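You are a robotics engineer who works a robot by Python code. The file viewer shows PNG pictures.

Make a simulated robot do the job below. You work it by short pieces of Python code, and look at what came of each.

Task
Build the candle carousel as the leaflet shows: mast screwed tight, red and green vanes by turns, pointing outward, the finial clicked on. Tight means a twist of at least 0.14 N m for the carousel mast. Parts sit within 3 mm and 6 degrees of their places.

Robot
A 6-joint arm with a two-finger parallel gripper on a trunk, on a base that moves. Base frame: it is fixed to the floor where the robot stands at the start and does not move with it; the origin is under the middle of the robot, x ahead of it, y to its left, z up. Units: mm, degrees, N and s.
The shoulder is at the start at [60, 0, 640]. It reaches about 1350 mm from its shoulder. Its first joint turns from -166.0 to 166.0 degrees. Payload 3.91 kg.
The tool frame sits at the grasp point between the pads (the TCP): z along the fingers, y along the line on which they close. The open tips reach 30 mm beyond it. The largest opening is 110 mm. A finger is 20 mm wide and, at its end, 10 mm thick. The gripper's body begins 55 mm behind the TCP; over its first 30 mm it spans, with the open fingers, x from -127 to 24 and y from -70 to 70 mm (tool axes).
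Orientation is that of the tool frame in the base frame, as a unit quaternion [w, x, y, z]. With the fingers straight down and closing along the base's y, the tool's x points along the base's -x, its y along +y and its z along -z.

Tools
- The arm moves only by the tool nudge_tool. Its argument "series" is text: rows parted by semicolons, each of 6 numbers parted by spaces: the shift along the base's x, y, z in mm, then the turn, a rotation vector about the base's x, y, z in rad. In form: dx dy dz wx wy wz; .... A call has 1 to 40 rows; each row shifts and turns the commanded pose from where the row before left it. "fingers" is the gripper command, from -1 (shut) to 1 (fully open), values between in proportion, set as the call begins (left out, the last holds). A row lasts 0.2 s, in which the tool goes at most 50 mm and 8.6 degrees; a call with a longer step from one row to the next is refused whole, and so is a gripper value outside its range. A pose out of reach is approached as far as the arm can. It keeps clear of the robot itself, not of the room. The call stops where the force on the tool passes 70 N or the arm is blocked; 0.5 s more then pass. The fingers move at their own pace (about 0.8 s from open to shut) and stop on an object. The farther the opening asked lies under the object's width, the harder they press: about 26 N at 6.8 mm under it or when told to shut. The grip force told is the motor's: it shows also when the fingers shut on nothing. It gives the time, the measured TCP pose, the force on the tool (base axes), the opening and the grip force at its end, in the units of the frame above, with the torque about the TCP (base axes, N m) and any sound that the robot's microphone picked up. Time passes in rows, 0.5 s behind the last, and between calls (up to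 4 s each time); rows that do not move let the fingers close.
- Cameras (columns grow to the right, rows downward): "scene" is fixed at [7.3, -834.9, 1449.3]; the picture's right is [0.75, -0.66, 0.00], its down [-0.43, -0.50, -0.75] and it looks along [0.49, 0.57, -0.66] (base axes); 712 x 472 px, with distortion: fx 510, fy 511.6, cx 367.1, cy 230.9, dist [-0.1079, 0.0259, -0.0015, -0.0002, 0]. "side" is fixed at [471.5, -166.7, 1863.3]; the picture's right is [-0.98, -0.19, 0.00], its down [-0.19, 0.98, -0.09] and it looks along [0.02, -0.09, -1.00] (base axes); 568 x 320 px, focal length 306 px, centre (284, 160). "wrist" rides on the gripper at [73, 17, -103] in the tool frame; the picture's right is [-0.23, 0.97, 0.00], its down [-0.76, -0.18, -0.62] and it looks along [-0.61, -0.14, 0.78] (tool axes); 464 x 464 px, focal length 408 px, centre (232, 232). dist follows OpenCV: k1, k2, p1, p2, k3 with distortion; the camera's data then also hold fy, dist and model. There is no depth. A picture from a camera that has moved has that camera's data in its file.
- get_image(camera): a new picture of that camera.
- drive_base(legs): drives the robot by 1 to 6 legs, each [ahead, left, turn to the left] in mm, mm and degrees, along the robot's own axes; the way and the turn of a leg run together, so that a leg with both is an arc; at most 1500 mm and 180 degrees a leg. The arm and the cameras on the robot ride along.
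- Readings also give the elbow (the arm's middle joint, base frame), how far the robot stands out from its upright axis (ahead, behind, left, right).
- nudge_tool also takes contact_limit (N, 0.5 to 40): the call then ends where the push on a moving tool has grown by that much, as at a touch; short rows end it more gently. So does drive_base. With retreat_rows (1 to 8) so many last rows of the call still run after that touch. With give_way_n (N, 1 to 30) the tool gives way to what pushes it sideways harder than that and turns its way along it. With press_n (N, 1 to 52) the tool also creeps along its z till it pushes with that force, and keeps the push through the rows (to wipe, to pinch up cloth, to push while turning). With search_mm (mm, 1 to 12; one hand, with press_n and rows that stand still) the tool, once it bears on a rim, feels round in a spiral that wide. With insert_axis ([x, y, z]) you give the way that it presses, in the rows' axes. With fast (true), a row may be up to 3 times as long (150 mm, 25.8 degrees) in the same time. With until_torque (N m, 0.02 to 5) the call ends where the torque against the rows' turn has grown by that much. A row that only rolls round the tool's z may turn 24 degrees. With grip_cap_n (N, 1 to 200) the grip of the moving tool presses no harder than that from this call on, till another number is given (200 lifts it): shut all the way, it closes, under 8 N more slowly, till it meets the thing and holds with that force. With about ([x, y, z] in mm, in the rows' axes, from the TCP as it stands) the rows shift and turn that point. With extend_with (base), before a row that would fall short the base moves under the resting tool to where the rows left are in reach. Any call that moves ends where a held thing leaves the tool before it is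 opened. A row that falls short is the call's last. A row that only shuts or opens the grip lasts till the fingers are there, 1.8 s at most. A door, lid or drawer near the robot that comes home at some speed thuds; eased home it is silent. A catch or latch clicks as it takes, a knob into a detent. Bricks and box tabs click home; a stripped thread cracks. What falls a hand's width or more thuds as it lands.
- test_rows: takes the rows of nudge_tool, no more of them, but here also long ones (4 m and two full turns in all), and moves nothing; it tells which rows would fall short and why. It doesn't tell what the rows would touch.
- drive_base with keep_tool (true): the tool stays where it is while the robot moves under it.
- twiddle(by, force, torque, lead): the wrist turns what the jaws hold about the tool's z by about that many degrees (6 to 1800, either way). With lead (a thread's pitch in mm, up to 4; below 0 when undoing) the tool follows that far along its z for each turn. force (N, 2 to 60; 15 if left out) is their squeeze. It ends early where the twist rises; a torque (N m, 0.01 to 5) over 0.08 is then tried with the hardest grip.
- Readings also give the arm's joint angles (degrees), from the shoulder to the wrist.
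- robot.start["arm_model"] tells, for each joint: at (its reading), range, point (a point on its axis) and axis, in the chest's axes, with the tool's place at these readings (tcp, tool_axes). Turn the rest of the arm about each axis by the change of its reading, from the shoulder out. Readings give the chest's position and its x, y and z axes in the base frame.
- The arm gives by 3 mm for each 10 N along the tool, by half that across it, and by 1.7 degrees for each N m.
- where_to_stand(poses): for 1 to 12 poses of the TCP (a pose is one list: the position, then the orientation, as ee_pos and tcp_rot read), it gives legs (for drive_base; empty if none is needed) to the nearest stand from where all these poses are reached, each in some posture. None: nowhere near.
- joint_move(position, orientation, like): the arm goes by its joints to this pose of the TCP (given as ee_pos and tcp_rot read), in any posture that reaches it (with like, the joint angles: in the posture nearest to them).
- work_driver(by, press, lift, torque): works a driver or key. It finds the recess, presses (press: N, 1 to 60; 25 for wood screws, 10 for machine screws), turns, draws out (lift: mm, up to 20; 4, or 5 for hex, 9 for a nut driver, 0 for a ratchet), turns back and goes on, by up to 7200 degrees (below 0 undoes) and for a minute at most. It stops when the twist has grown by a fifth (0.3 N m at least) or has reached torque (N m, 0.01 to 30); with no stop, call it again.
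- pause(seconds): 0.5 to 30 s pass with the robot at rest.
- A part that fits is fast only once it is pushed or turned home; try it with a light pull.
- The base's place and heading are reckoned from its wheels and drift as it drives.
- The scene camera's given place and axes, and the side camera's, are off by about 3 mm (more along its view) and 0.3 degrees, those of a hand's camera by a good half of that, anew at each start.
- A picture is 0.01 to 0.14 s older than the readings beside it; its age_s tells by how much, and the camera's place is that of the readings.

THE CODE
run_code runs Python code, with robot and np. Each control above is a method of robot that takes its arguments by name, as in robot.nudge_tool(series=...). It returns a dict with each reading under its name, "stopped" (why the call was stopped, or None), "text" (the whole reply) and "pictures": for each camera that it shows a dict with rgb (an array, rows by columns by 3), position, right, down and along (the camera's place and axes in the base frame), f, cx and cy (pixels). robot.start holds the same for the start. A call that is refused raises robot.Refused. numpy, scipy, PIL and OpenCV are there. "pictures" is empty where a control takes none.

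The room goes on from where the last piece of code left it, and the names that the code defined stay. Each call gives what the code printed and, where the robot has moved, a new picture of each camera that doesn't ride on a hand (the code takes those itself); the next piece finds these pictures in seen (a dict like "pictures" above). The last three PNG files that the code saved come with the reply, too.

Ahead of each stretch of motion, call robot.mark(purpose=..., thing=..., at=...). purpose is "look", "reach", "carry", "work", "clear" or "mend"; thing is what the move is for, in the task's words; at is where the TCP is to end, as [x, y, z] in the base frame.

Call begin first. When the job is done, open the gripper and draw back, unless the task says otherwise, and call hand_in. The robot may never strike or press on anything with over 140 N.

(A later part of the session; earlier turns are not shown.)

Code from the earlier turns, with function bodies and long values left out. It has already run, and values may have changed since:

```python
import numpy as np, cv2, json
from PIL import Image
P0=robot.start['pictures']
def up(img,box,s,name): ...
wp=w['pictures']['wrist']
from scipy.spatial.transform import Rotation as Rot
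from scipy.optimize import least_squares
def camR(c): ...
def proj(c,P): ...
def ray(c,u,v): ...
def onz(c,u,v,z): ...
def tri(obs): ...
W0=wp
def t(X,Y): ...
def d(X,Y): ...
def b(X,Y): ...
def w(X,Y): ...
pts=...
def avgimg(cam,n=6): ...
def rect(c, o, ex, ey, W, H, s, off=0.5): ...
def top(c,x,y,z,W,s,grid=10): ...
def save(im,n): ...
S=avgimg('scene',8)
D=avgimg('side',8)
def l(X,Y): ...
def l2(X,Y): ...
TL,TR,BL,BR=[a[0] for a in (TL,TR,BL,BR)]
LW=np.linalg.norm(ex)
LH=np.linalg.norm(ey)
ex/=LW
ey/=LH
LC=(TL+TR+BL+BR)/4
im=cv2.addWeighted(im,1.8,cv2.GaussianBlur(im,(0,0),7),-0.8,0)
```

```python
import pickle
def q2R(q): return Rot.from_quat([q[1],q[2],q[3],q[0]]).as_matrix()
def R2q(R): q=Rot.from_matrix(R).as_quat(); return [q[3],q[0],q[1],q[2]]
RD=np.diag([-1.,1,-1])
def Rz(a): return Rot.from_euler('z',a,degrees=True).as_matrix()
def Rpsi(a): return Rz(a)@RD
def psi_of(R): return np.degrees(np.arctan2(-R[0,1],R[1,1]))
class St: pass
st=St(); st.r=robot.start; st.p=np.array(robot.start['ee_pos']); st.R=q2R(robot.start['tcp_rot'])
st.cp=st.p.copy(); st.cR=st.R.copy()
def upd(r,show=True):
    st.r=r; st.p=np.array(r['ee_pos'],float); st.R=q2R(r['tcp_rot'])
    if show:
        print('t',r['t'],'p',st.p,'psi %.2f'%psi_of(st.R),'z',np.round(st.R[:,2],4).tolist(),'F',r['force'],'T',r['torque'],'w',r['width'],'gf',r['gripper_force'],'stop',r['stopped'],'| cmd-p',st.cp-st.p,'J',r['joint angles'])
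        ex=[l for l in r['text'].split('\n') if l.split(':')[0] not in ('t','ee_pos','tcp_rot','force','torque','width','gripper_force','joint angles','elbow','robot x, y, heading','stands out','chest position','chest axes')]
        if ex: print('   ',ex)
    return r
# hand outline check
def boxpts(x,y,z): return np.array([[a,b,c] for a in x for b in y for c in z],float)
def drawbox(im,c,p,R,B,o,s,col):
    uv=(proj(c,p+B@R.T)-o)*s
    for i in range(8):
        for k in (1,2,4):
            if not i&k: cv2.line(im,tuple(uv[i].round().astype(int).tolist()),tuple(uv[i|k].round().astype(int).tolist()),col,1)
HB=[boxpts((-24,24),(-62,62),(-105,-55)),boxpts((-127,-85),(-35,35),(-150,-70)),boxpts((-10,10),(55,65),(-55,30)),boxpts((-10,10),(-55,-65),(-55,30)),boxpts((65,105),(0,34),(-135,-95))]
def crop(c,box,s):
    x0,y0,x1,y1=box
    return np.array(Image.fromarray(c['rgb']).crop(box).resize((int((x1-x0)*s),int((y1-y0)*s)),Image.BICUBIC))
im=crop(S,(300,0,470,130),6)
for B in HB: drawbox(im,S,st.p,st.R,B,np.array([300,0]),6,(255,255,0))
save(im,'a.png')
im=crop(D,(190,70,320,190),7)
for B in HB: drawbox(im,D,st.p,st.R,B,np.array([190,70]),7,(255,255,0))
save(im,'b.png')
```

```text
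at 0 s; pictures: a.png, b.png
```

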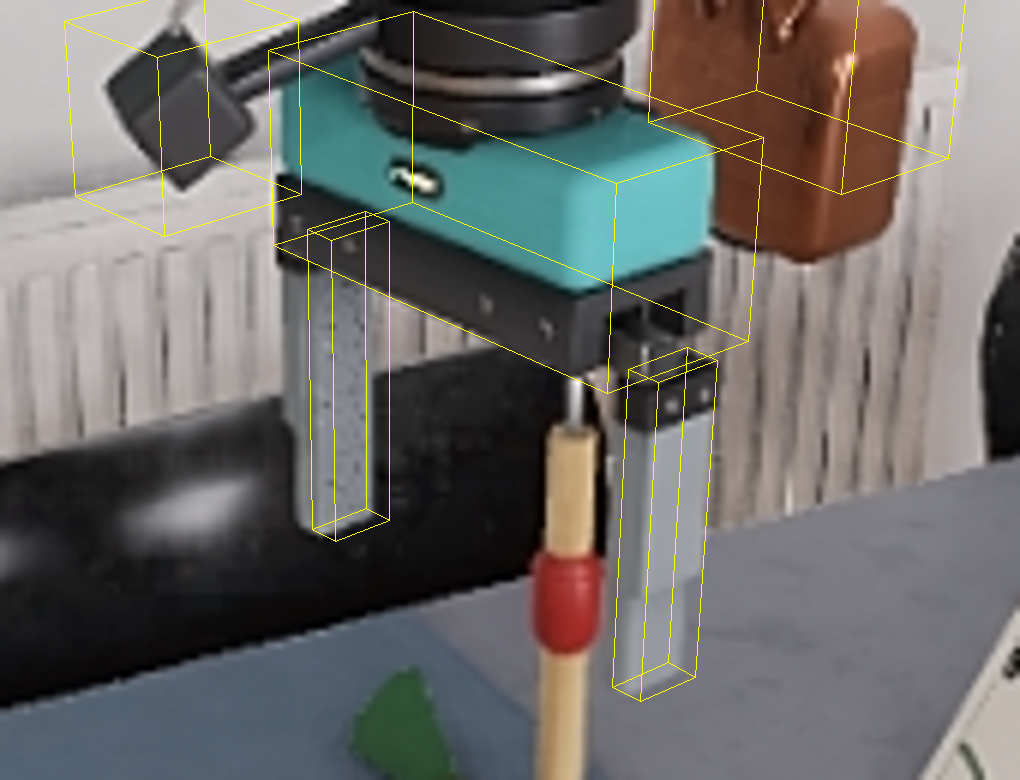

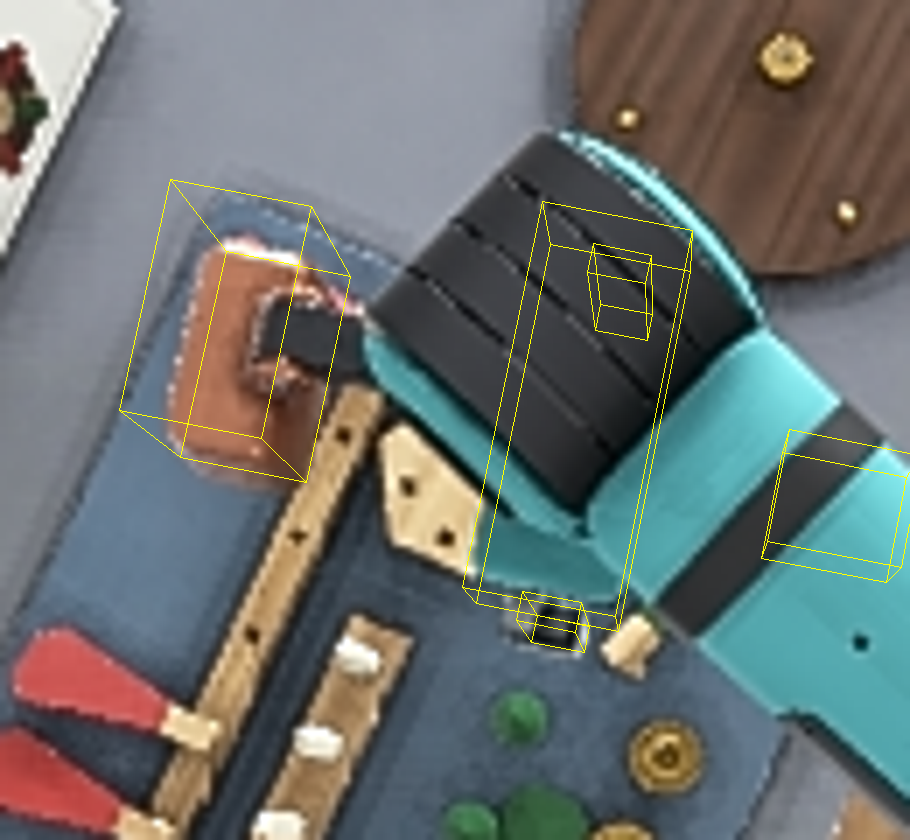

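```python
for z in (-60,-55,-50,-45,-40):
    print(z,[((proj(S,st.p+st.R@np.array([x,y,z]))[0]-[300,0])*6).round() for x,y in ((-80,-30),(-85,-30),(-120,-30),(-85,30))])
def minjerk(t): return t**3*(10-15*t+6*t*t)
def ease(t,a=0.3):
    # trapezoid speed with sine ramps
    tt=np.linspace(0,1,1001); v=np.minimum(1,np.minimum(tt,1-tt)/a); v=np.sin(v*np.pi/2); s=np.cumsum(v); s=(s-s[0])/(s[-1]-s[0]); return np.interp(t,tt,s)
def blend(pts,rad):
    pts=[np.array(p,float) for p in pts]; out=[pts[0]]
    for i in range(1,len(pts)-1):
        a,b_,c=pts[i-1:i+2]; l1=np.linalg.norm(b_-a); l2=np.linalg.norm(c-b_)
        if l1<1e-6 or l2<1e-6: continue
        r=rad[i-1] if hasattr(rad,'__len__') else rad
        r1=min(r,l1*(0.5 if i>1 else 0.75)); r2=min(r,l2*(0.5 if i<len(pts)-2 else 0.75))
        p0=b_+(a-b_)/l1*r1; p2=b_+(c-b_)/l2*r2
        for u in np.linspace(0,1,25): out.append((1-u)**2*p0+2*u*(1-u)*b_+u*u*p2)
    out.append(pts[-1]); return np.array(out)
def plan(way,R1=None,rad=60,v=40,wmax=7.5,rs=(0,1),dpsi=None,p0=None,R0=None,nmin=2):
    p0=st.cp if p0 is None else p0; R0=st.cR if R0 is None else R0
    R1=R0 if R1 is None else R1
    C=blend([p0]+list(way),rad); L=np.r_[0,np.cumsum(np.linalg.norm(np.diff(C,axis=0),axis=1))]
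    if dpsi is None: dpsi=0
    rv=Rot.from_matrix(Rz(-dpsi)@R1@R0.T).as_rotvec()
    def Rat(u): return Rz(dpsi*u)@Rot.from_rotvec(rv*u).as_matrix()@R0
    ang=np.degrees(np.linalg.norm(rv))+abs(dpsi)
    ss=np.linspace(0,1,601)
    P=np.stack([np.interp(ss*L[-1],L,C[:,k]) for k in range(3)],1) if L[-1]>1e-6 else np.repeat(C[:1],601,0)
    x=np.clip((ss-rs[0])/(rs[1]-rs[0]),0,1); U=ease(x,0.2) if rs!=(0,1) else x
    cost=np.r_[0,np.cumsum(np.maximum(np.linalg.norm(np.diff(P,axis=0),axis=1)/v,np.diff(U)*ang/wmax)+1e-9)]
    T=cost[-1]; n=max(nmin,int(np.ceil(T+2.2)) if T>0.4 else nmin)
    a=min(0.5,3.0/n)
    while True:
        s=np.interp(ease(np.arange(n+1)/n,a)*T,cost,ss)
        Ps=np.stack([np.interp(s,ss,P[:,k]) for k in range(3)],1); Rs=[Rat(u) for u in np.interp(s,ss,U)]
        rows=np.array([np.r_[Ps[i+1]-Ps[i],Rot.from_matrix(Rs[i+1]@Rs[i].T).as_rotvec()] for i in range(n)])
        if np.linalg.norm(rows[:,:3],axis=1).max()<=min(49,v*1.15) and np.degrees(np.linalg.norm(rows[:,3:],axis=1).max())<=8.4: break
        n+=1
    return rows,Ps,Rs
def ser(rows): return '; '.join(' '.join('%.3f'%x for x in r[:3])+' '+' '.join('%.6f'%x for x in r[3:]) for r in rows)
def fw(wd): return float(np.clip(wd/55.-1,-1,1))
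def run(rows,show=True,**kw):
    rows=np.array(rows,float)
    for i in range(0,len(rows),40):
        rr=rows[i:i+40]
        r=robot.nudge_tool(series=ser(rr),**kw)
        for x in rr: st.cp=st.cp+x[:3]; st.cR=Rot.from_rotvec(x[3:]).as_matrix()@st.cR
        upd(r,show)
        if r['stopped']: break
    return r
def go(way,R1=None,width=None,kw={},**k):
    rows,Ps,Rs=plan(way,R1,**k); kw=dict(kw)
    if width is not None: kw['fingers']=fw(width)
    return run(rows,**kw)
PICS={}
def snap(name,n=3):
    c=avgimg('wrist',n); c['p']=st.p.copy(); c['R']=st.R.copy(); c['w']=st.r['width']; PICS[name]=c; return c
W0['p']=st.p.copy();W0['R']=st.R.copy();PICS['start']=W0
rows,Ps,Rs=plan([[600,0,1040],[612,54,900]],Rpsi(-29.7),rad=120)
print(Ps.round(0)); print(robot.test_rows(series=ser(rows))['text'])
```

```text
-60 [array([810., 231.]), array([823., 226.]), array([912., 196.]), array([659., 164.])]
-55 [array([808., 250.]), array([821., 245.]), array([910., 215.]), array([658., 182.])]
-50 [array([807., 268.]), array([820., 264.]), array([908., 233.]), array([657., 200.])]
-45 [array([805., 287.]), array([818., 282.]), array([907., 251.]), array([656., 218.])]
-40 [array([804., 306.]), array([816., 301.]), array([905., 269.]), array([655., 236.])]
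[[ 520. -287. 1099.]
 [ 523. -278. 1098.]
 [ 530. -253. 1092.]
 [ 539. -220. 1086.]
 [ 549. -185. 1078.]
 [ 558. -150. 1071.]
 [ 568. -116. 1064.]
 [ 577.  -81. 1055.]
 [ 586.  -49. 1040.]
 [ 594.  -19. 1020.]
 [ 601.    7.  994.]
 [ 606.   27.  964.]
 [ 609.   41.  932.]
 [ 611.   51.  909.]
 [ 612.   54.  900.]]
every row is in reach
at 0 s; pictures: scene, side
```

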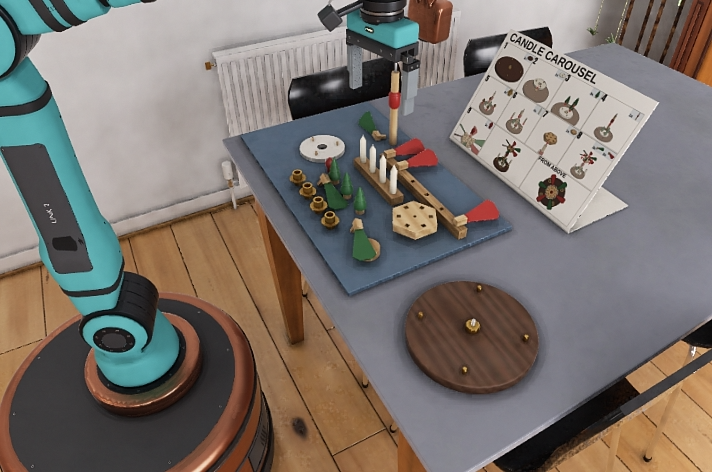

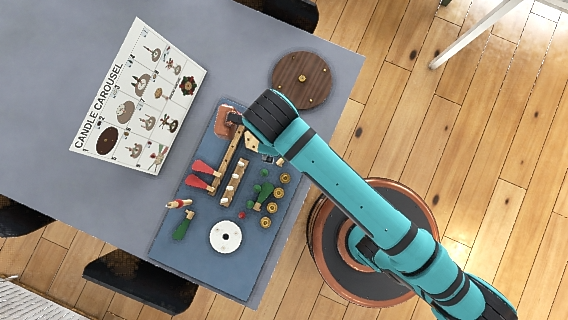

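```python
robot.mark(purpose='reach',thing='white disc',at=[617,52,815])
go([[600,0,1030],[612,54,890]],Rpsi(-29.7),rad=120,width=88)
c=snap('disc_pre')
print({a:b for a,b in c.items() if a!='rgb'})
save(crop(c,(0,0,464,330),3),'a.png')
```

```text
t 4.2 p [611.6  54.5 893. ] psi -29.66 z [0.0009, -0.0044, -1.0] F [0.8, -0.1, -0.4] T [0.01, 0.0, 0.01] w 87.7 gf 0.1 stop None | cmd-p [ 0.4 -0.5 -3. ] J [-5.7, -2.7, 0.0, 111.7, -0.2, 70.7, 35.4]
    ["joints allow a turn about the tool's z of: [130.0, -200.0]"]
{'position': array([556.1, 104.3, 995. ]), 'right': array([ 0.68,  0.73, -0.  ]), 'down': array([ 0.57, -0.53,  0.63]), 'along': array([ 0.46, -0.43, -0.78]), 'f': 408.4, 'cx': 232.0, 'cy': 232.0, 'age_s': 0.133, 'p': array([611.6,  54.5, 893. ]), 'R': array([[-0.87,  0.49,  0.  ],
       [ 0.49,  0.87, -0.  ],
       [-0.  , -0.  , -1.  ]]), 'w': 87.7}
at 4 s; pictures: scene, side, a.png
```

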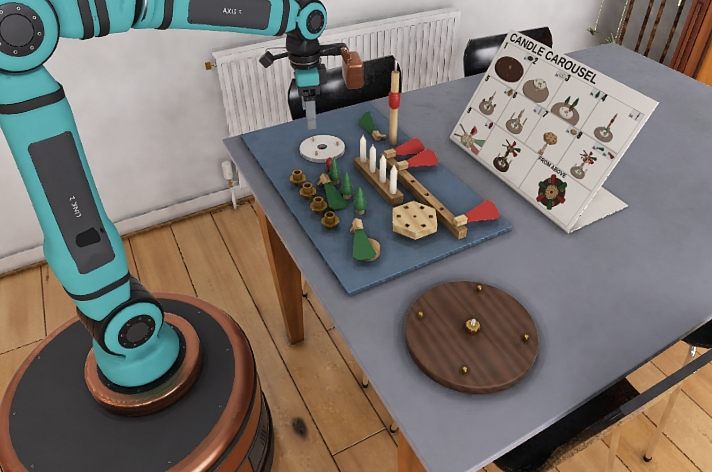

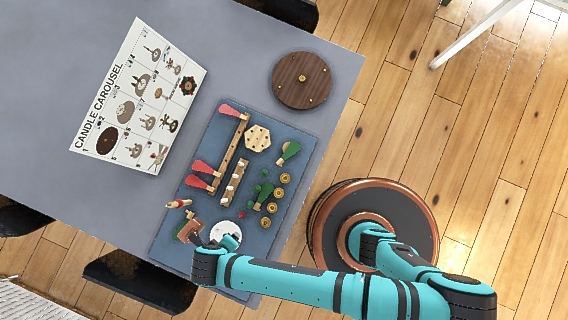

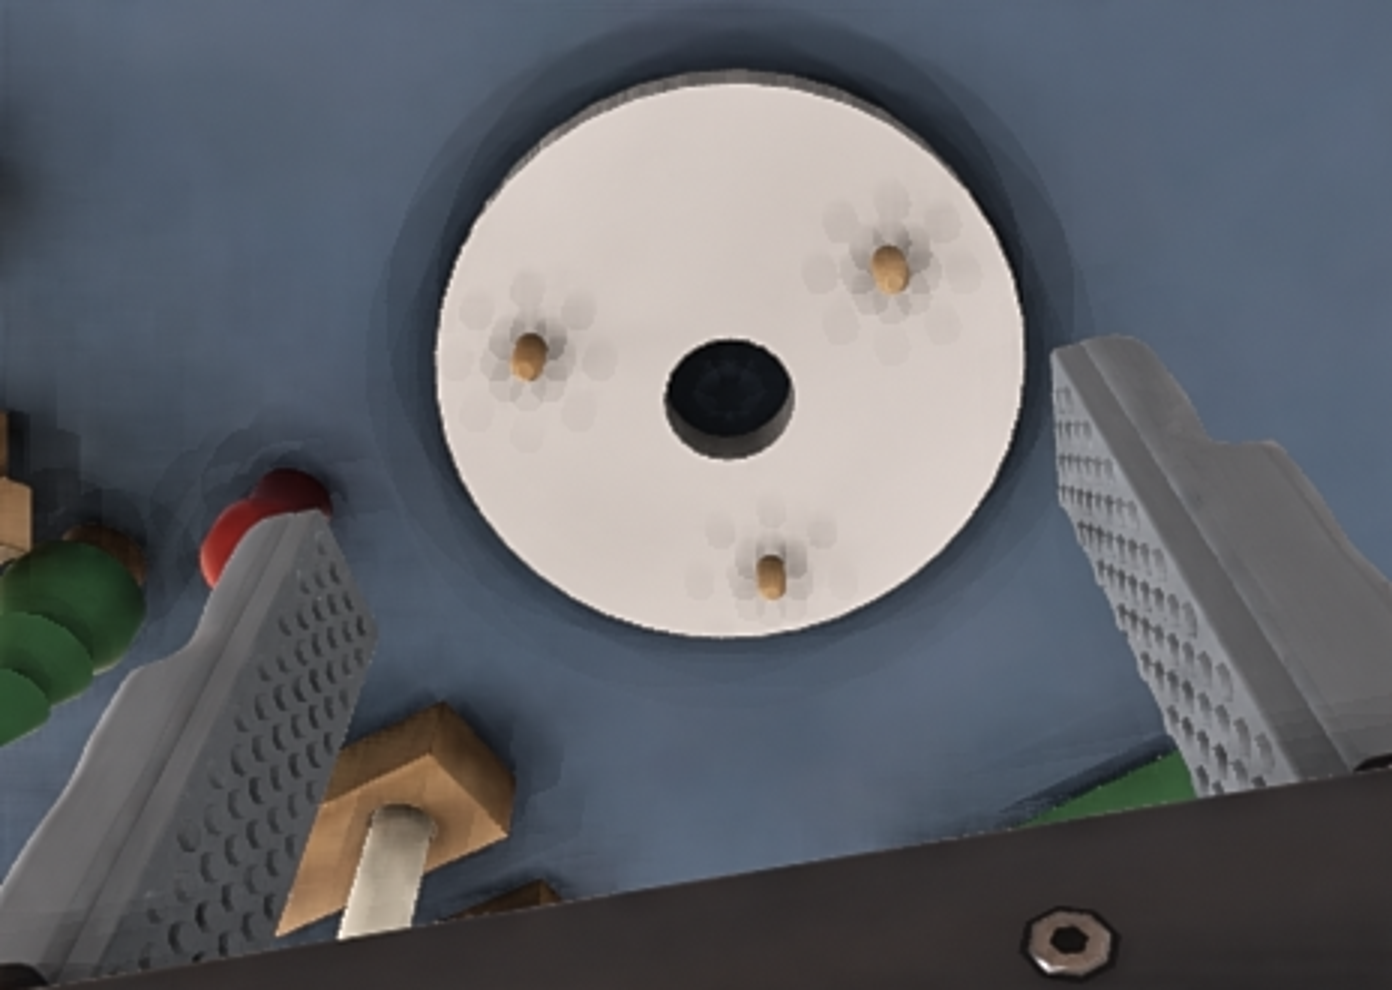

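```python
for k,c in PICS.items():
    print(k,(c['position']-c['p'])@c['R'],np.round(camR(c)@c['R'],4).tolist())
r=robot.get_image(camera='wrist'); print(r['text'],r['taken'],r['pictures']['wrist']['position'])
def samp(img,uv):
    uv=np.asarray(uv,np.float32)-0.5
    return cv2.remap(img.astype(np.float32),uv[...,0].reshape(1,-1),uv[...,1].reshape(1,-1),cv2.INTER_LINEAR).reshape(uv.shape[:-1]+((3,) if img.ndim==3 else ()))
def edge_pts(c,P,Pn,rng=3.,sign=0,chan=None):
    # P: 3D outline points, Pn: points just outward; returns image edge points and strength
    a=proj(c,P); n=proj(c,Pn)-a; n/=np.linalg.norm(n,axis=1,keepdims=True)
    tt=np.arange(-rng,rng+.01,.25); uv=a[:,None]+tt[None,:,None]*n[:,None]
    v=samp(c['rgb'],uv)
    if chan is not None: v=(v@np.array(chan,float))[...,None]
    g=(v[:,4:]-v[:,:-4]); g=np.linalg.norm(g,axis=2) if sign==0 else np.clip(sign*g.mean(2),0,None)
    t2=tt[2:-2]; k=g.argmax(1); out=[]
    for i in range(len(a)):
        m=(abs(t2-t2[k[i]])<=1.25); ww=np.clip(g[i]-0.4*g[i,k[i]],0,None)*m
        out.append(a[i]+n[i]*(ww@t2)/max(ww.sum(),1e-6))
    return np.array(out),g.max(1)
def fitcirc(c,x,y,z,r,angs=None,rng=3,it=3,fixr=False,sign=0,chan=None):
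    angs=np.radians(np.arange(0,360,6) if angs is None else np.array(angs))
    for _ in range(it):
        U=np.stack([np.cos(angs),np.sin(angs),0*angs],1)
        e,g=edge_pts(c,[x,y,z]+r*U,[x,y,z]+(r+.3)*U,rng,sign,chan)
        Q=np.array([onz(c,*p,z)[:2] for p in e])
        f=lambda a:np.linalg.norm(Q-a[:2],axis=1)-(r if fixr else a[2])
        s=least_squares(f,[x,y,r],loss='soft_l1',f_scale=0.15); x,y,r=s.x; rng=max(2,rng*.6)
    return np.array([x,y,z,r]),np.round(np.median(abs(s.fun)),2),e
c=PICS['disc_pre']
for z in (778,782,786):
    o=onz(c,730/3,399/3,z)
    print(z,fitcirc(c,o[0],o[1],z,54,rng=6,sign=-1)[:2],fitcirc(c,o[0],o[1],z,12,rng=5,sign=1)[:2])
o=fitcirc(c,o[0],o[1],782,54,rng=8,sign=-1)[0]
print(o)
for X,Y in ((528,366),(893,278),(771,585)):
    print([onz(c,X/3,Y/3,z) for z in (790,794)])
for X,Y in ((530,349),(889,262),(771,569)):
    print([onz(c,X/3,Y/3,z) for z in (782,)])
print(onz(c,735/3,69/3,772),onz(c,735/3,83/3,782))
```

```text
start [  72.11   16.91 -104.32] [[-0.2282, 0.9737, 0.0009], [-0.7609, -0.1778, -0.6242], [-0.6076, -0.1432, 0.7813]]
disc_pre [  72.57   15.47 -102.27] [[-0.2274, 0.9738, -0.0008], [-0.7613, -0.1783, -0.6235], [-0.6072, -0.1411, 0.7819]]
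taken  [556.1 104.3 995. ]
778 (array([635.29,  39.07, 778.  ,  55.44]), np.float64(0.06)) (array([635.28,  39.13, 778.  ,  12.3 ]), np.float64(0.05))
782 (array([633.83,  40.28, 782.  ,  54.42]), np.float64(0.06)) (array([633.82,  40.33, 782.  ,  12.07]), np.float64(0.05))
786 (array([632.37,  41.48, 786.  ,  53.39]), np.float64(0.06)) (array([632.36,  41.53, 786.  ,  11.85]), np.float64(0.05))
[633.83  40.28 782.    54.42]
[array([601.76,  21.13, 790.  ]), array([600.87,  22.75, 794.  ])]
[array([632.94,  77.87, 790.  ]), array([631.44,  78.39, 794.  ])]
[array([665.97,  22.52, 790.  ]), array([663.83,  24.12, 794.  ])]
[array([601.59,  20.57, 782.  ])]
[array([633.23,  78.02, 782.  ])]
[array([667.27,  21.9 , 782.  ])]
[594.02  77.45 772.  ] [593.84  77.31 782.  ]
at 4 s; pictures: none, as the robot has not moved
```

```python
RC0=np.array([[-0.2278,0.9737,0.0],[-0.7611,-0.178,-0.6238],[-0.6074,-0.142,0.7816]]); u_,_,v_=np.linalg.svd(RC0); RC0=u_@v_
PC0=np.array([72.6,16.8,-103.2])
def toolcam(c,pc=None,Rc=None):
    pc=PC if pc is None else pc; Rc=RC if Rc is None else Rc
    return dict(rgb=c['rgb'],position=np.array(pc),right=Rc[0],down=Rc[1],along=Rc[2],f=408.4,cx=232.,cy=232.)
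PC,RC=PC0.copy(),RC0.copy()
def zoom(c,u,v,h,s):
    M=np.array([[s,0,-(u-h)*s+0.5*s-0.5],[0,s,-(v-h)*s+0.5*s-0.5]],float)
    return cv2.warpAffine(c['rgb'],M,(int(2*h*s),int(2*h*s)),flags=cv2.INTER_CUBIC)
def dline(im,c,P,o,s,col=(255,255,0),closed=False):
    uv=((proj(c,P)-o)*s-0.5)*16
    cv2.polylines(im,[uv.round().astype(np.int32)],closed,col,1,cv2.LINE_AA,4)
W0['w']=110.2
ims=[]
for k in ('start','disc_pre'):
    tc=toolcam(PICS[k]); hw=PICS[k]['w']/2; row=[]
    for sg in (-1,1):
        u,v=proj(tc,[0,sg*(hw+2),20])[0]
        im=zoom(tc,u,v,50,6); o=np.array([u-50,v-50])
        dline(im,tc,[[10,sg*hw,-20],[10,sg*hw,30],[-10,sg*hw,30],[-10,sg*hw,-20]],o,6)
        dline(im,tc,[[10,sg*hw,30],[10,sg*(hw+10),30],[10,sg*(hw+10),0]],o,6)
        row.append(im)
    ims.append(np.hstack(row))
save(np.vstack(ims),'a.png')
```

```text
at 4 s; pictures: a.png
```

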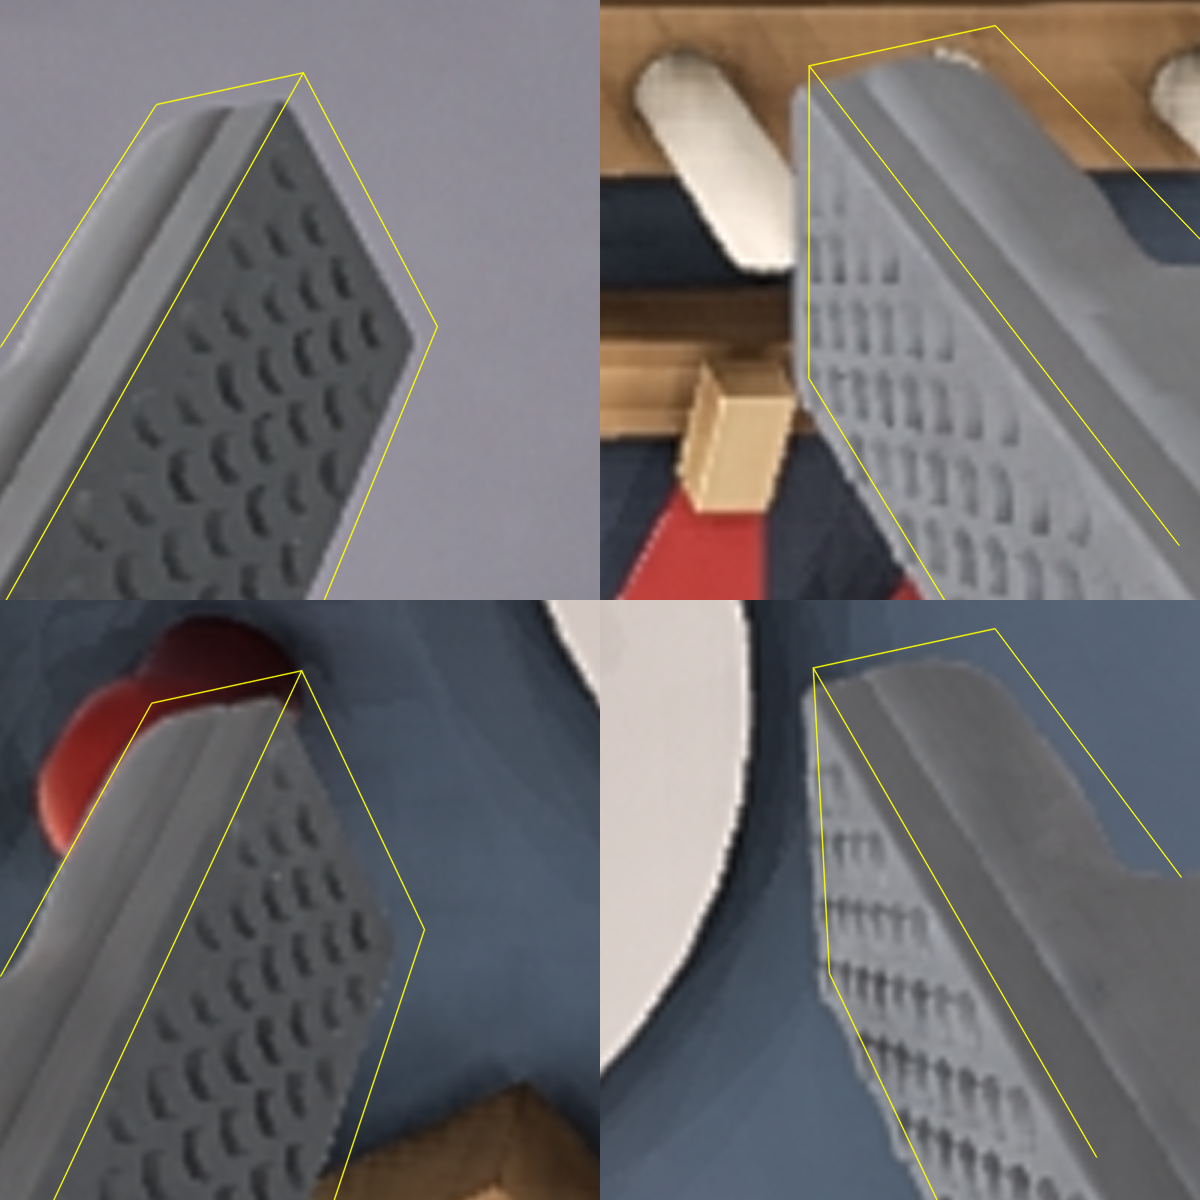

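```python
fobs=[]
picks={('start',-1):[(286,101),(417,343)],('start',1):[(196,91),(194,398)],('disc_pre',-1):[(279,100),(394,355)],('disc_pre',1):[(203,94),(220,394)]}
for (k,sg),pp in picks.items():
    tc=toolcam(PICS[k],PC0,RC0); hw=PICS[k]['w']/2; u,v=proj(tc,[0,sg*(hw+2),20])[0]
    for x,(X,Y) in zip((1,-1),pp): fobs.append((x,sg,hw,u-50+X/6,v-50+Y/6))
def fres(a):
    tc=toolcam(W0,PC0+a[:3],Rot.from_rotvec(np.radians(a[3:6])).as_matrix()@RC0)
    r=[(proj(tc,[x*a[6],sg*hw,30])[0]-[u,v])/0.4 for x,sg,hw,u,v in fobs]
    return np.r_[np.ravel(r),a[:3]/1.7,a[3:6]/0.17,(a[6]-10)/0.3]
s=least_squares(fres,[0,0,0,0,0,0,10]); print(s.x,s.fun*0.4, np.sqrt(np.diag(np.linalg.inv(s.jac.T@s.jac))))
PC=PC0+s.x[:3]; RC=Rot.from_rotvec(np.radians(s.x[3:6])).as_matrix()@RC0
def wc(c,p=None,R=None):
    # world camera from calibrated mount; pose = mean of the two readings
    if p is None:
        R=camR(c).T@RC0; u_,_,v_=np.linalg.svd(R+0.5*c['R']); R=u_@v_
        p=(c['position']-R@PC0+c['p'])/2
    A=RC@R.T
    return dict(rgb=c['rgb'],position=p+R@PC,right=A[0],down=A[1],along=A[2],f=408.4,cx=232.,cy=232.,p=p,R=R)
c=wc(PICS['disc_pre']); print(c['p'],c['R'][:,2]*1000)
for z in (778,780,782,784):
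    o=onz(c,730/3,399/3,z)
    print(z,fitcirc(c,o[0],o[1],z,54,rng=6,sign=-1)[:2],[onz(c,X/3,Y/3,z)[:2] for X,Y in ((530,349),(889,262),(771,569))])
```

```text
[ 0.18  1.07  1.79 -0.07 -0.02 -0.04  9.73] [-0.83 -0.07 -0.46  0.77  0.16  0.31  0.62 -0.08  0.22 -0.26  1.4  -0.73
 -0.51  0.17 -0.51 -0.18  0.04  0.25  0.42 -0.16 -0.06 -0.08 -0.35] [0.38 0.45 0.26 0.16 0.15 0.06 0.06]
[611.3   53.95 892.52] [   1.06   -3.79 -999.99]
778 (array([635.32,  41.27, 778.  ,  55.06]), np.float64(0.06)) [array([602.68,  21.31]), array([634.74,  79.45]), array([669.14,  22.65])]
780 (array([634.59,  41.87, 780.  ,  54.55]), np.float64(0.06)) [array([602.26,  22.1 ]), array([634.02,  79.7 ]), array([668.1 ,  23.42])]
782 (array([633.86,  42.46, 782.  ,  54.04]), np.float64(0.06)) [array([601.83,  22.88]), array([633.3 ,  79.94]), array([667.05,  24.19])]
784 (array([633.14,  43.06, 784.  ,  53.53]), np.float64(0.06)) [array([601.41,  23.66]), array([632.57,  80.19]), array([666.01,  24.96])]
at 4 s; pictures: none, as the robot has not moved
```

```python
def est(c):  # current best TCP estimate from a snap
    return wc(c)['p']
off=est(PICS['disc_pre'])-st.cp   # actual - commanded
print(off)
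tgt=np.array([617.55,51.4,813.5])
go([tgt-off],Rpsi(-28.9),v=25)
c0=snap('disc_at'); c=wc(c0); print(c['p'],c['R'][:,2]*1000,c0['position']-c['R']@PC0)
tc=toolcam(c0)
for z in (30,31,32,33):
    print(z,fitcirc(tc,-19,0,z,54,angs=np.r_[-28:28:3,130:230:3],rng=8,sign=-1)[:2],fitcirc(tc,-19,0,z,12,rng=8,sign=1)[:2])
save(crop(c,(0,0,464,330),2),'a.png')
```

```text
[-0.7  -0.05  2.52]
t 6.0 p [617.1  52.3 813.9] psi -29.07 z [-0.0005, -0.0019, -1.0] F [0.5, 0.5, -0.7] T [0.0, -0.01, 0.02] w 87.7 gf 0.0 stop None | cmd-p [ 1.15 -0.85 -2.92] J [-5.4, 0.3, 0.0, 117.2, -0.2, 62.3, 34.6]
    ["joints allow a turn about the tool's z of: [130.0, -200.0]"]
[616.55  51.39 813.66] [   -0.41    -2.96 -1000.  ] [616.    50.48 813.43]
30 (array([-17.2 ,   1.67,  30.  ,  52.41]), np.float64(0.06)) (array([-17.23,   1.55,  30.  ,  11.73]), np.float64(0.05))
31 (array([-17.88,   1.55,  31.  ,  52.81]), np.float64(0.07)) (array([-17.91,   1.43,  31.  ,  11.82]), np.float64(0.05))
32 (array([-18.55,   1.45,  32.  ,  53.19]), np.float64(0.08)) (array([-18.6 ,   1.3 ,  32.  ,  11.91]), np.float64(0.05))
33 (array([-19.24,   1.31,  33.  ,  53.59]), np.float64(0.08)) (array([-19.28,   1.18,  33.  ,  12.  ]), np.float64(0.05))
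at 6 s; pictures: scene, side, a.png
```

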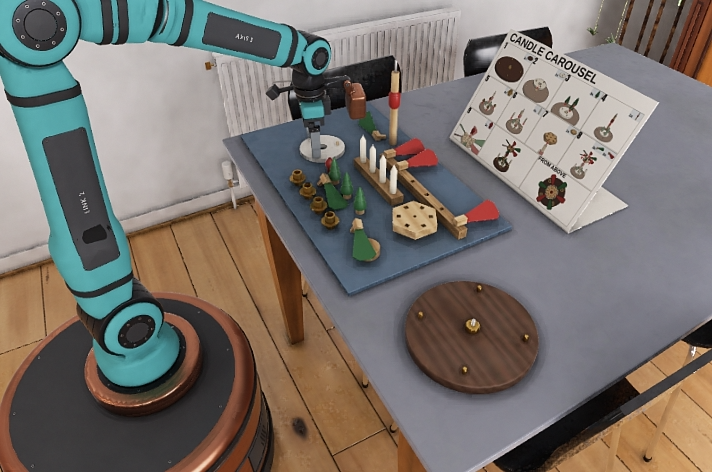

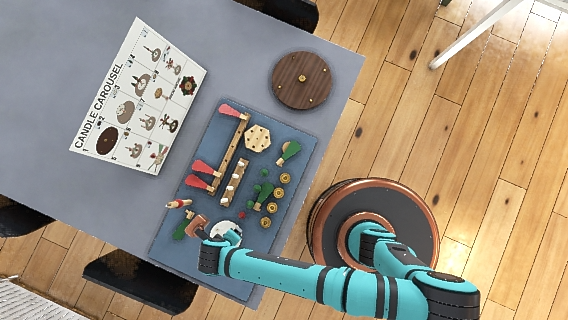

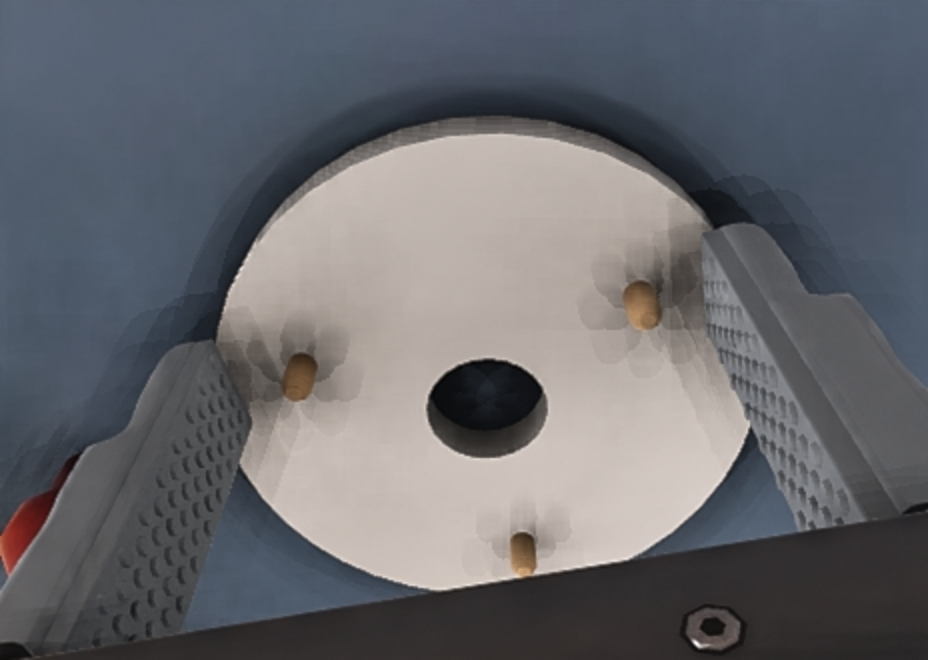

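```python
dxy=st.cR@np.array([-2.,0.8,0]); dxy[2]=0
rows=[np.r_[dxy,0,0,0]+[0,0,-3,0,0,0]]+[[0,0,-1,0,0,0]]*6
cp0=st.cp.copy()
r=run(rows,contact_limit=2.5)
print(r['text'])
c0=snap('disc_touch'); c=wc(c0); print(c['p'],c['R'][:,2]*1000,c0['position']-c['R']@PC0)
tc=toolcam(c0)
for z in (29,30,31,32):
    print(z,fitcirc(tc,-19,0,z,55,angs=np.r_[-28:28:3,140:220:3],rng=8,sign=-1)[:2],fitcirc(tc,-19,0,z,12,rng=8,sign=1)[:2])
save(crop(c,(0,0,464,330),2),'a.png')
```

```text
t 7.2 p [618.3  52.2 809.7] psi -29.07 z [0.0019, -0.0005, -1.0] F [-0.1, 0.8, 0.9] T [0.07, -0.02, -0.03] w 87.7 gf 0.0 stop stopped in row 3: the force on the tool changed by as much as was asked; the commanded pose now lies on the row's line, as far along as the tool got | cmd-p [ 2.09 -1.02 -7.72] J [-5.3, 0.6, 0.0, 117.2, -0.2, 61.9, 34.5]
    ["joints allow a turn about the tool's z of: [130.0, -200.0]", "stopped in row 3: the force on the tool changed by as much as was asked; the commanded pose now lies on the row's line, as far along as the tool got"]
t: 7.2
ee_pos: [618.3, 52.2, 809.7]
tcp_rot: [0.001, 0.251, 0.968, 0.0]
force: [-0.1, 0.8, 0.9]
torque: [0.07, -0.02, -0.03]
width: 87.7
gripper_force: 0.0
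joint angles: [-5.3, 0.6, 0.0, 117.2, -0.2, 61.9, 34.5]
elbow: [111.5, 4.5, 1232.4]
joints allow a turn about the tool's z of: [130.0, -200.0]
robot x, y, heading: [-0.6, 3.1, -0.1]
stands out: [749.0, 305.0, 305.0, 305.0]
chest position: [62.0, -0.1, 639.7]
chest axes: [[1.0, 0.0, -0.0029], [0.0, 1.0, -0.0002], [0.0029, 0.0002, 1.0]]
stopped in row 3: the force on the tool changed by as much as was asked; the commanded pose now lies on the row's line, as far along as the tool got
[618.85  52.07 810.25] [    1.2     -0.71 -1000.  ] [619.39  51.94 810.8 ]
29 (array([-17.17,   0.6 ,  29.  ,  53.58]), np.float64(0.14)) (array([-17.06,   0.46,  29.  ,  11.96]), np.float64(0.04))
30 (array([-17.78,   0.4 ,  30.  ,  53.91]), np.float64(0.09)) (array([-17.75,   0.32,  30.  ,  12.05]), np.float64(0.03))
31 (array([-18.47,   0.27,  31.  ,  54.32]), np.float64(0.09)) (array([-18.44,   0.19,  31.  ,  12.15]), np.float64(0.03))
32 (array([-18.29,  -0.05,  32.  ,  53.89]), np.float64(0.35)) (array([-19.13,   0.06,  32.  ,  12.24]), np.float64(0.04))
at 7 s; pictures: scene, side, a.png
```

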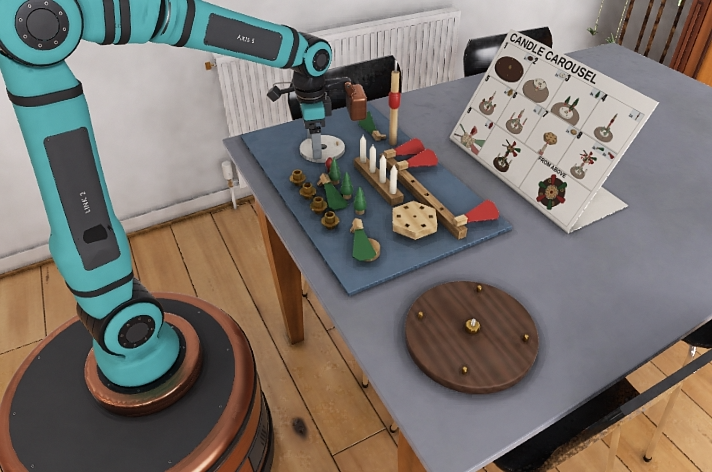

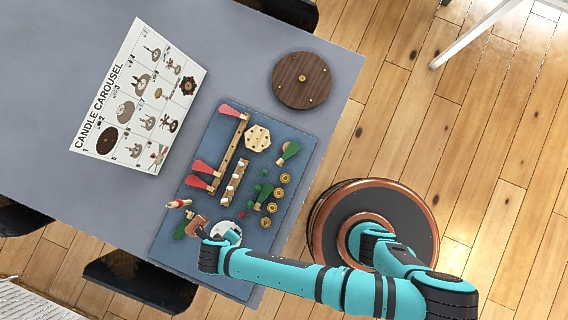

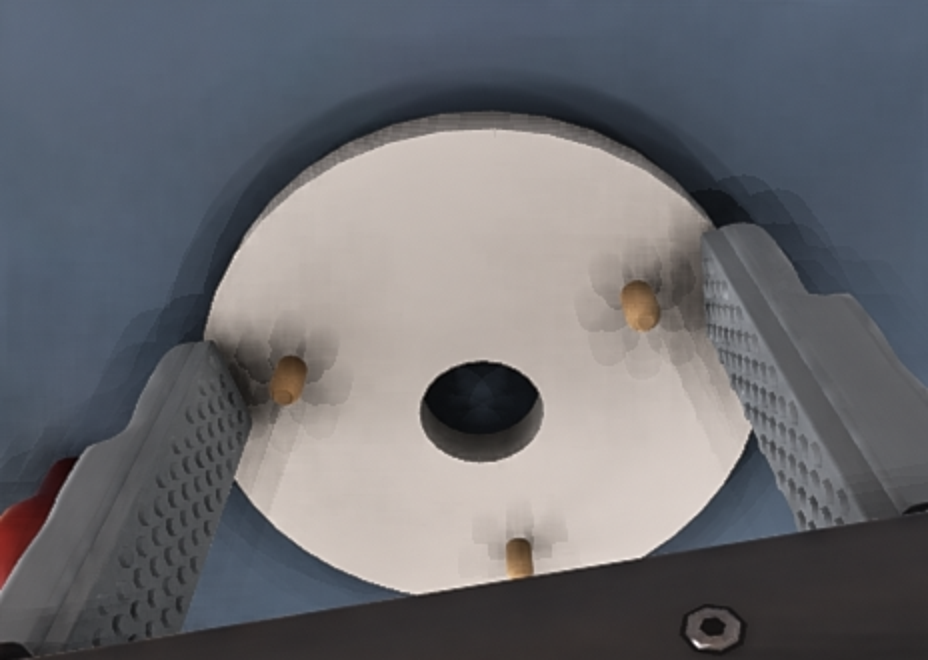

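```python
st.cp=est(PICS['disc_touch'])
robot.mark(purpose='carry',thing='white disc',at=[468,-548,822])
run([[0,0,0.6,0,0,0],[0]*6,[0]*6],fingers=-1)
print(st.r['width'])
if st.r['width']>60:
    p=st.cp.copy()
    go([[p[0],p[1],935],[470,-540,935],[467.8,-547.9,880]],Rpsi(-42.4),rad=[90,70],rs=(0.1,0.9))
c0=snap('disc_over'); c=wc(c0); print(c['p'],c['R'][:,2]*1000,c0['position']-c['R']@PC0)
save(crop(c,(0,0,464,330),3),'a.png')
```

```text
t 8.1 p [618.7  52.5 809.9] psi -28.71 z [-0.0029, -0.0034, -1.0] F [0.1, 0.1, -0.6] T [-0.01, -0.01, 0.03] w 70.5 gf 26.3 stop None | cmd-p [ 0.15 -0.43  0.95] J [-5.3, 0.7, 0.0, 117.1, -0.2, 62.1, 34.1]
    ['mean force: [0.4, 0.76, -0.01]', "joints allow a turn about the tool's z of: [130.0, -200.0]"]
70.5
t 13.5 p [ 467.6 -549.1  881.1] psi -42.20 z [0.0007, 0.0019, -1.0] F [-0.4, 0.4, -0.8] T [0.04, 0.03, 0.0] w 70.5 gf 25.9 stop None | cmd-p [ 0.2  1.2 -1.1] J [53.5, 9.7, 0.0, 98.5, 0.1, 71.5, -11.3]
    ["joints allow a turn about the tool's z of: [180.0, -160.0]"]
[ 467.92 -548.38  881.09] [    0.08     0.38 -1000.  ] [ 468.24 -547.65  881.08]
at 14 s; pictures: scene, side, a.png
```

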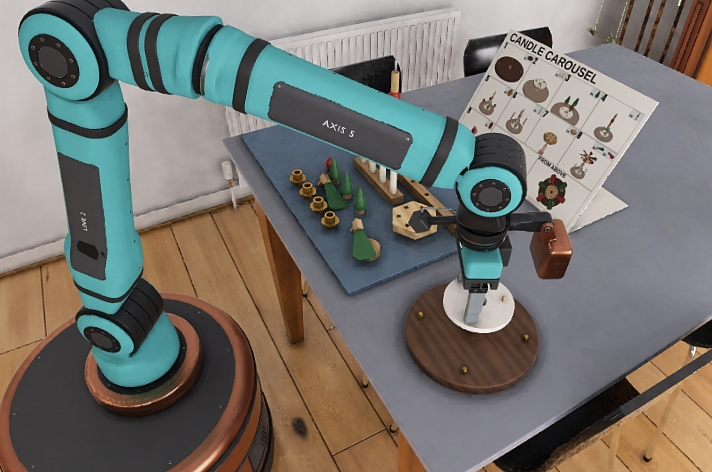

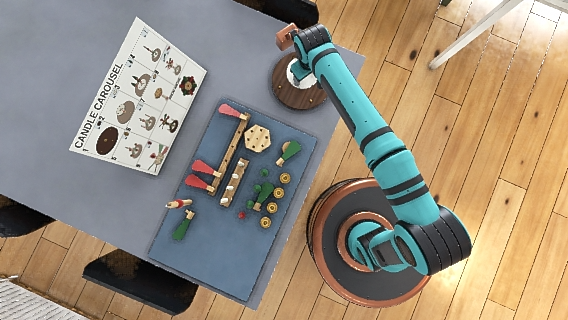

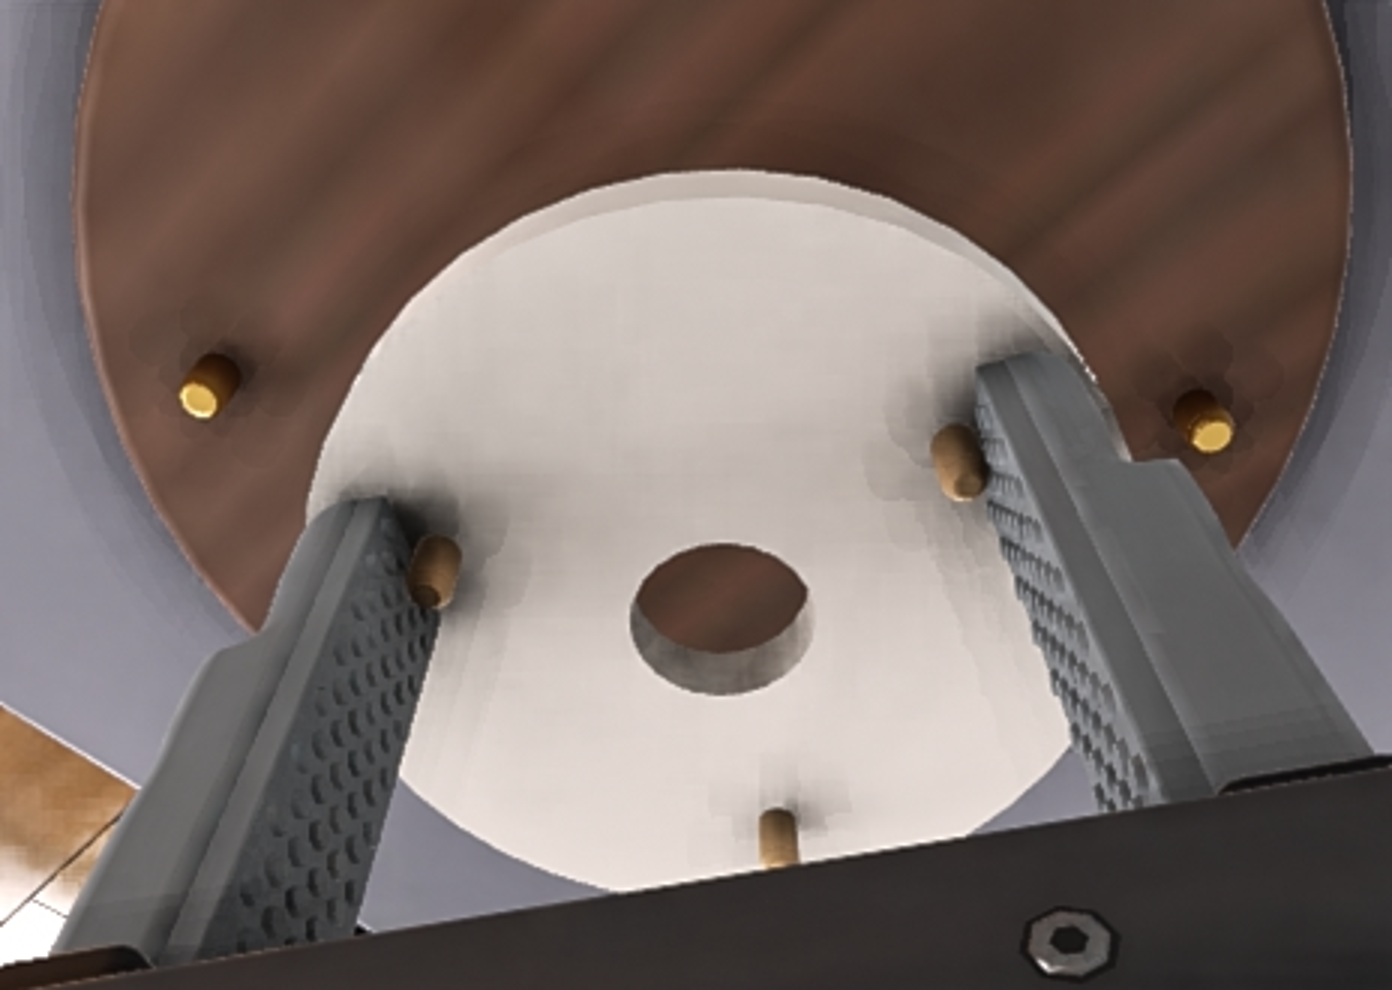

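```python
def fitdisc(c,ctr,circs,tilt=(0,0),it=3,rng=4,prior=None):
    # circs: list of (dz, r, angs, sign); fit centre + tilt in the frame of c
    a=np.r_[ctr,tilt].astype(float)
    def pts(a,dz,r,angs):
        an=np.radians(angs); Rr=Rot.from_rotvec(np.radians([a[3],a[4],0])).as_matrix()
        return a[:3]+np.stack([r*np.cos(an),r*np.sin(an),0*an+dz],1)@Rr.T
    for _ in range(it):
        E=[]
        for dz,r,angs,sg in circs:
            e,g=edge_pts(c,pts(a,dz,r,angs),pts(a,dz,r+.3,angs),rng,sg)
            tg=proj(c,pts(a,dz,r,angs+.5))-proj(c,pts(a,dz,r,angs-.5)); n=np.stack([tg[:,1],-tg[:,0]],1); n/=np.linalg.norm(n,axis=1,keepdims=True)
            E.append((e,n))
        def f(a):
            r_=np.concatenate([((proj(c,pts(a,dz,r,angs))-e)*n).sum(1) for (dz,r,angs,sg),(e,n) in zip(circs,E)])
            return r_ if prior is None else np.r_[r_,prior(a)]
        s=least_squares(f,a,loss='soft_l1',f_scale=0.3); a=s.x; rng=max(2,rng*.6)
    return a,np.median(abs(s.fun)).round(2)
for k in ('disc_touch','disc_over'):
    tc=toolcam(PICS[k])
    print(k,fitdisc(tc,[-18,.3,30.5],[(0,54,np.r_[-66:-35:2.,135:150:2.,212:235:2.],-1),(0,12.07,np.r_[-70:70:6.],-1)]))
    print(fitcirc(tc,-18,0.3,30.6,12,angs=np.r_[-70:70:6.],rng=3,sign=1)[:2])
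    print(fitdisc(tc,[-18,.3,30.5],[(0,54,np.r_[-66:-45:2.,135:150:2.,212:235:2.],-1),(0,12.07,np.r_[-70:70:6.],1)]))
tc=toolcam(PICS['disc_over']); c=wc(PICS['disc_over'])
for z in (786,788,790,792,794):
    a=onz(c,201/3,398/3,z); b_=onz(c,1212/3,434/3,z); print(z,a,b_,(a+b_)/2,np.linalg.norm(a-b_)/2,np.degrees(np.arctan2(*(b_-a)[[1,0]])))
for z in (776,778,780,782):
    a=onz(c,219/3,373/3,z); b_=onz(c,1196/3,412/3,z); print(z,a,b_,(a+b_)/2,np.linalg.norm(a-b_)/2)
    print(fitcirc(c,481,-560,z,105,angs=np.r_[15:70:2.,195:260:2.],rng=10,sign=1)[:2])
print('hole',c['p']+c['R']@[-18,.3,30.5])
```

```text
disc_touch (array([-17.66,   0.24,  31.21,  -0.04,  -1.66]), np.float64(0.24))
(array([-18.18,   0.24,  30.6 ,  12.11]), np.float64(0.03))
(array([-17.87,   0.3 ,  30.15,  -0.02,   0.06]), np.float64(0.09))
disc_over (array([-17.85,   0.42,  31.01,   0.11,  -1.45]), np.float64(0.22))
(array([-18.42,   0.19,  30.6 ,  12.11]), np.float64(0.04))
(array([-18.23,   0.24,  30.33,  -0.15,  -0.05]), np.float64(0.12))
786 [ 407.93 -609.31  786.  ] [ 556.11 -515.2   786.  ] [ 482.02 -562.26  786.  ] 87.7685351855743 32.42092364276105
788 [ 408.12 -608.06  788.  ] [ 554.79 -514.91  788.  ] [ 481.45 -561.48  788.  ] 86.87529103482308 32.42092364276103
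790 [ 408.3  -606.81  790.  ] [ 553.46 -514.61  790.  ] [ 480.88 -560.71  790.  ] 85.98204688407188 32.420923642761046
792 [ 408.48 -605.56  792.  ] [ 552.14 -514.32  792.  ] [ 480.31 -559.94  792.  ] 85.08880273332069 32.42092364276101
794 [ 408.67 -604.3   794.  ] [ 550.81 -514.02  794.  ] [ 479.74 -559.16  794.  ] 84.1955585825695 32.42092364276102
776 [ 407.93 -609.15  776.  ] [ 556.91 -515.38  776.  ] [ 482.42 -562.27  776.  ] 88.01648200871459
(array([ 482.19, -561.74,  776.  ,  108.25]), np.float64(0.18))
778 [ 408.1  -607.96  778.  ] [ 555.64 -515.1   778.  ] [ 481.87 -561.53  778.  ] 87.16408957894882
(array([ 481.65, -561.01,  778.  ,  107.21]), np.float64(0.19))
780 [ 408.28 -606.77  780.  ] [ 554.37 -514.82  780.  ] [ 481.32 -560.79  780.  ] 86.31169714918293
(array([ 481.11, -560.31,  780.  ,  106.16]), np.float64(0.17))
782 [ 408.45 -605.58  782.  ] [ 553.1  -514.54  782.  ] [ 480.78 -560.06  782.  ] 85.45930471941713
(array([ 480.55, -559.55,  782.  ,  105.12]), np.float64(0.18))
hole [ 481.46 -560.22  850.59]
at 14 s; pictures: none, as the robot has not moved
```

```python
st.cp=est(PICS['disc_over'])
go([st.cp+[-0.9,0.3,-43]],v=20)
c0=snap('disc_near'); c=wc(c0); print(c['p'],c['R'][:,2]*1000,c0['position']-c['R']@PC0)
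save(zoom(c,240,205,50,10),'a.png');save(crop(c,(0,0,464,330),2),'b.png')
```

```text
t 15.0 p [ 466.4 -547.6  838.4] psi -42.20 z [0.0007, 0.0019, -1.0] F [-0.6, -0.2, -0.7] T [0.02, 0.03, 0.02] w 70.5 gf 25.4 stop None | cmd-p [ 0.62 -0.48 -0.31] J [53.5, 10.7, 0.0, 102.0, 0.1, 67.1, -11.3]
    ["joints allow a turn about the tool's z of: [180.0, -160.0]"]
[ 466.52 -546.84  837.62] [    0.2      1.28 -1000.  ] [ 466.63 -546.07  836.83]
at 15 s; pictures: scene, side, a.png, b.png
```

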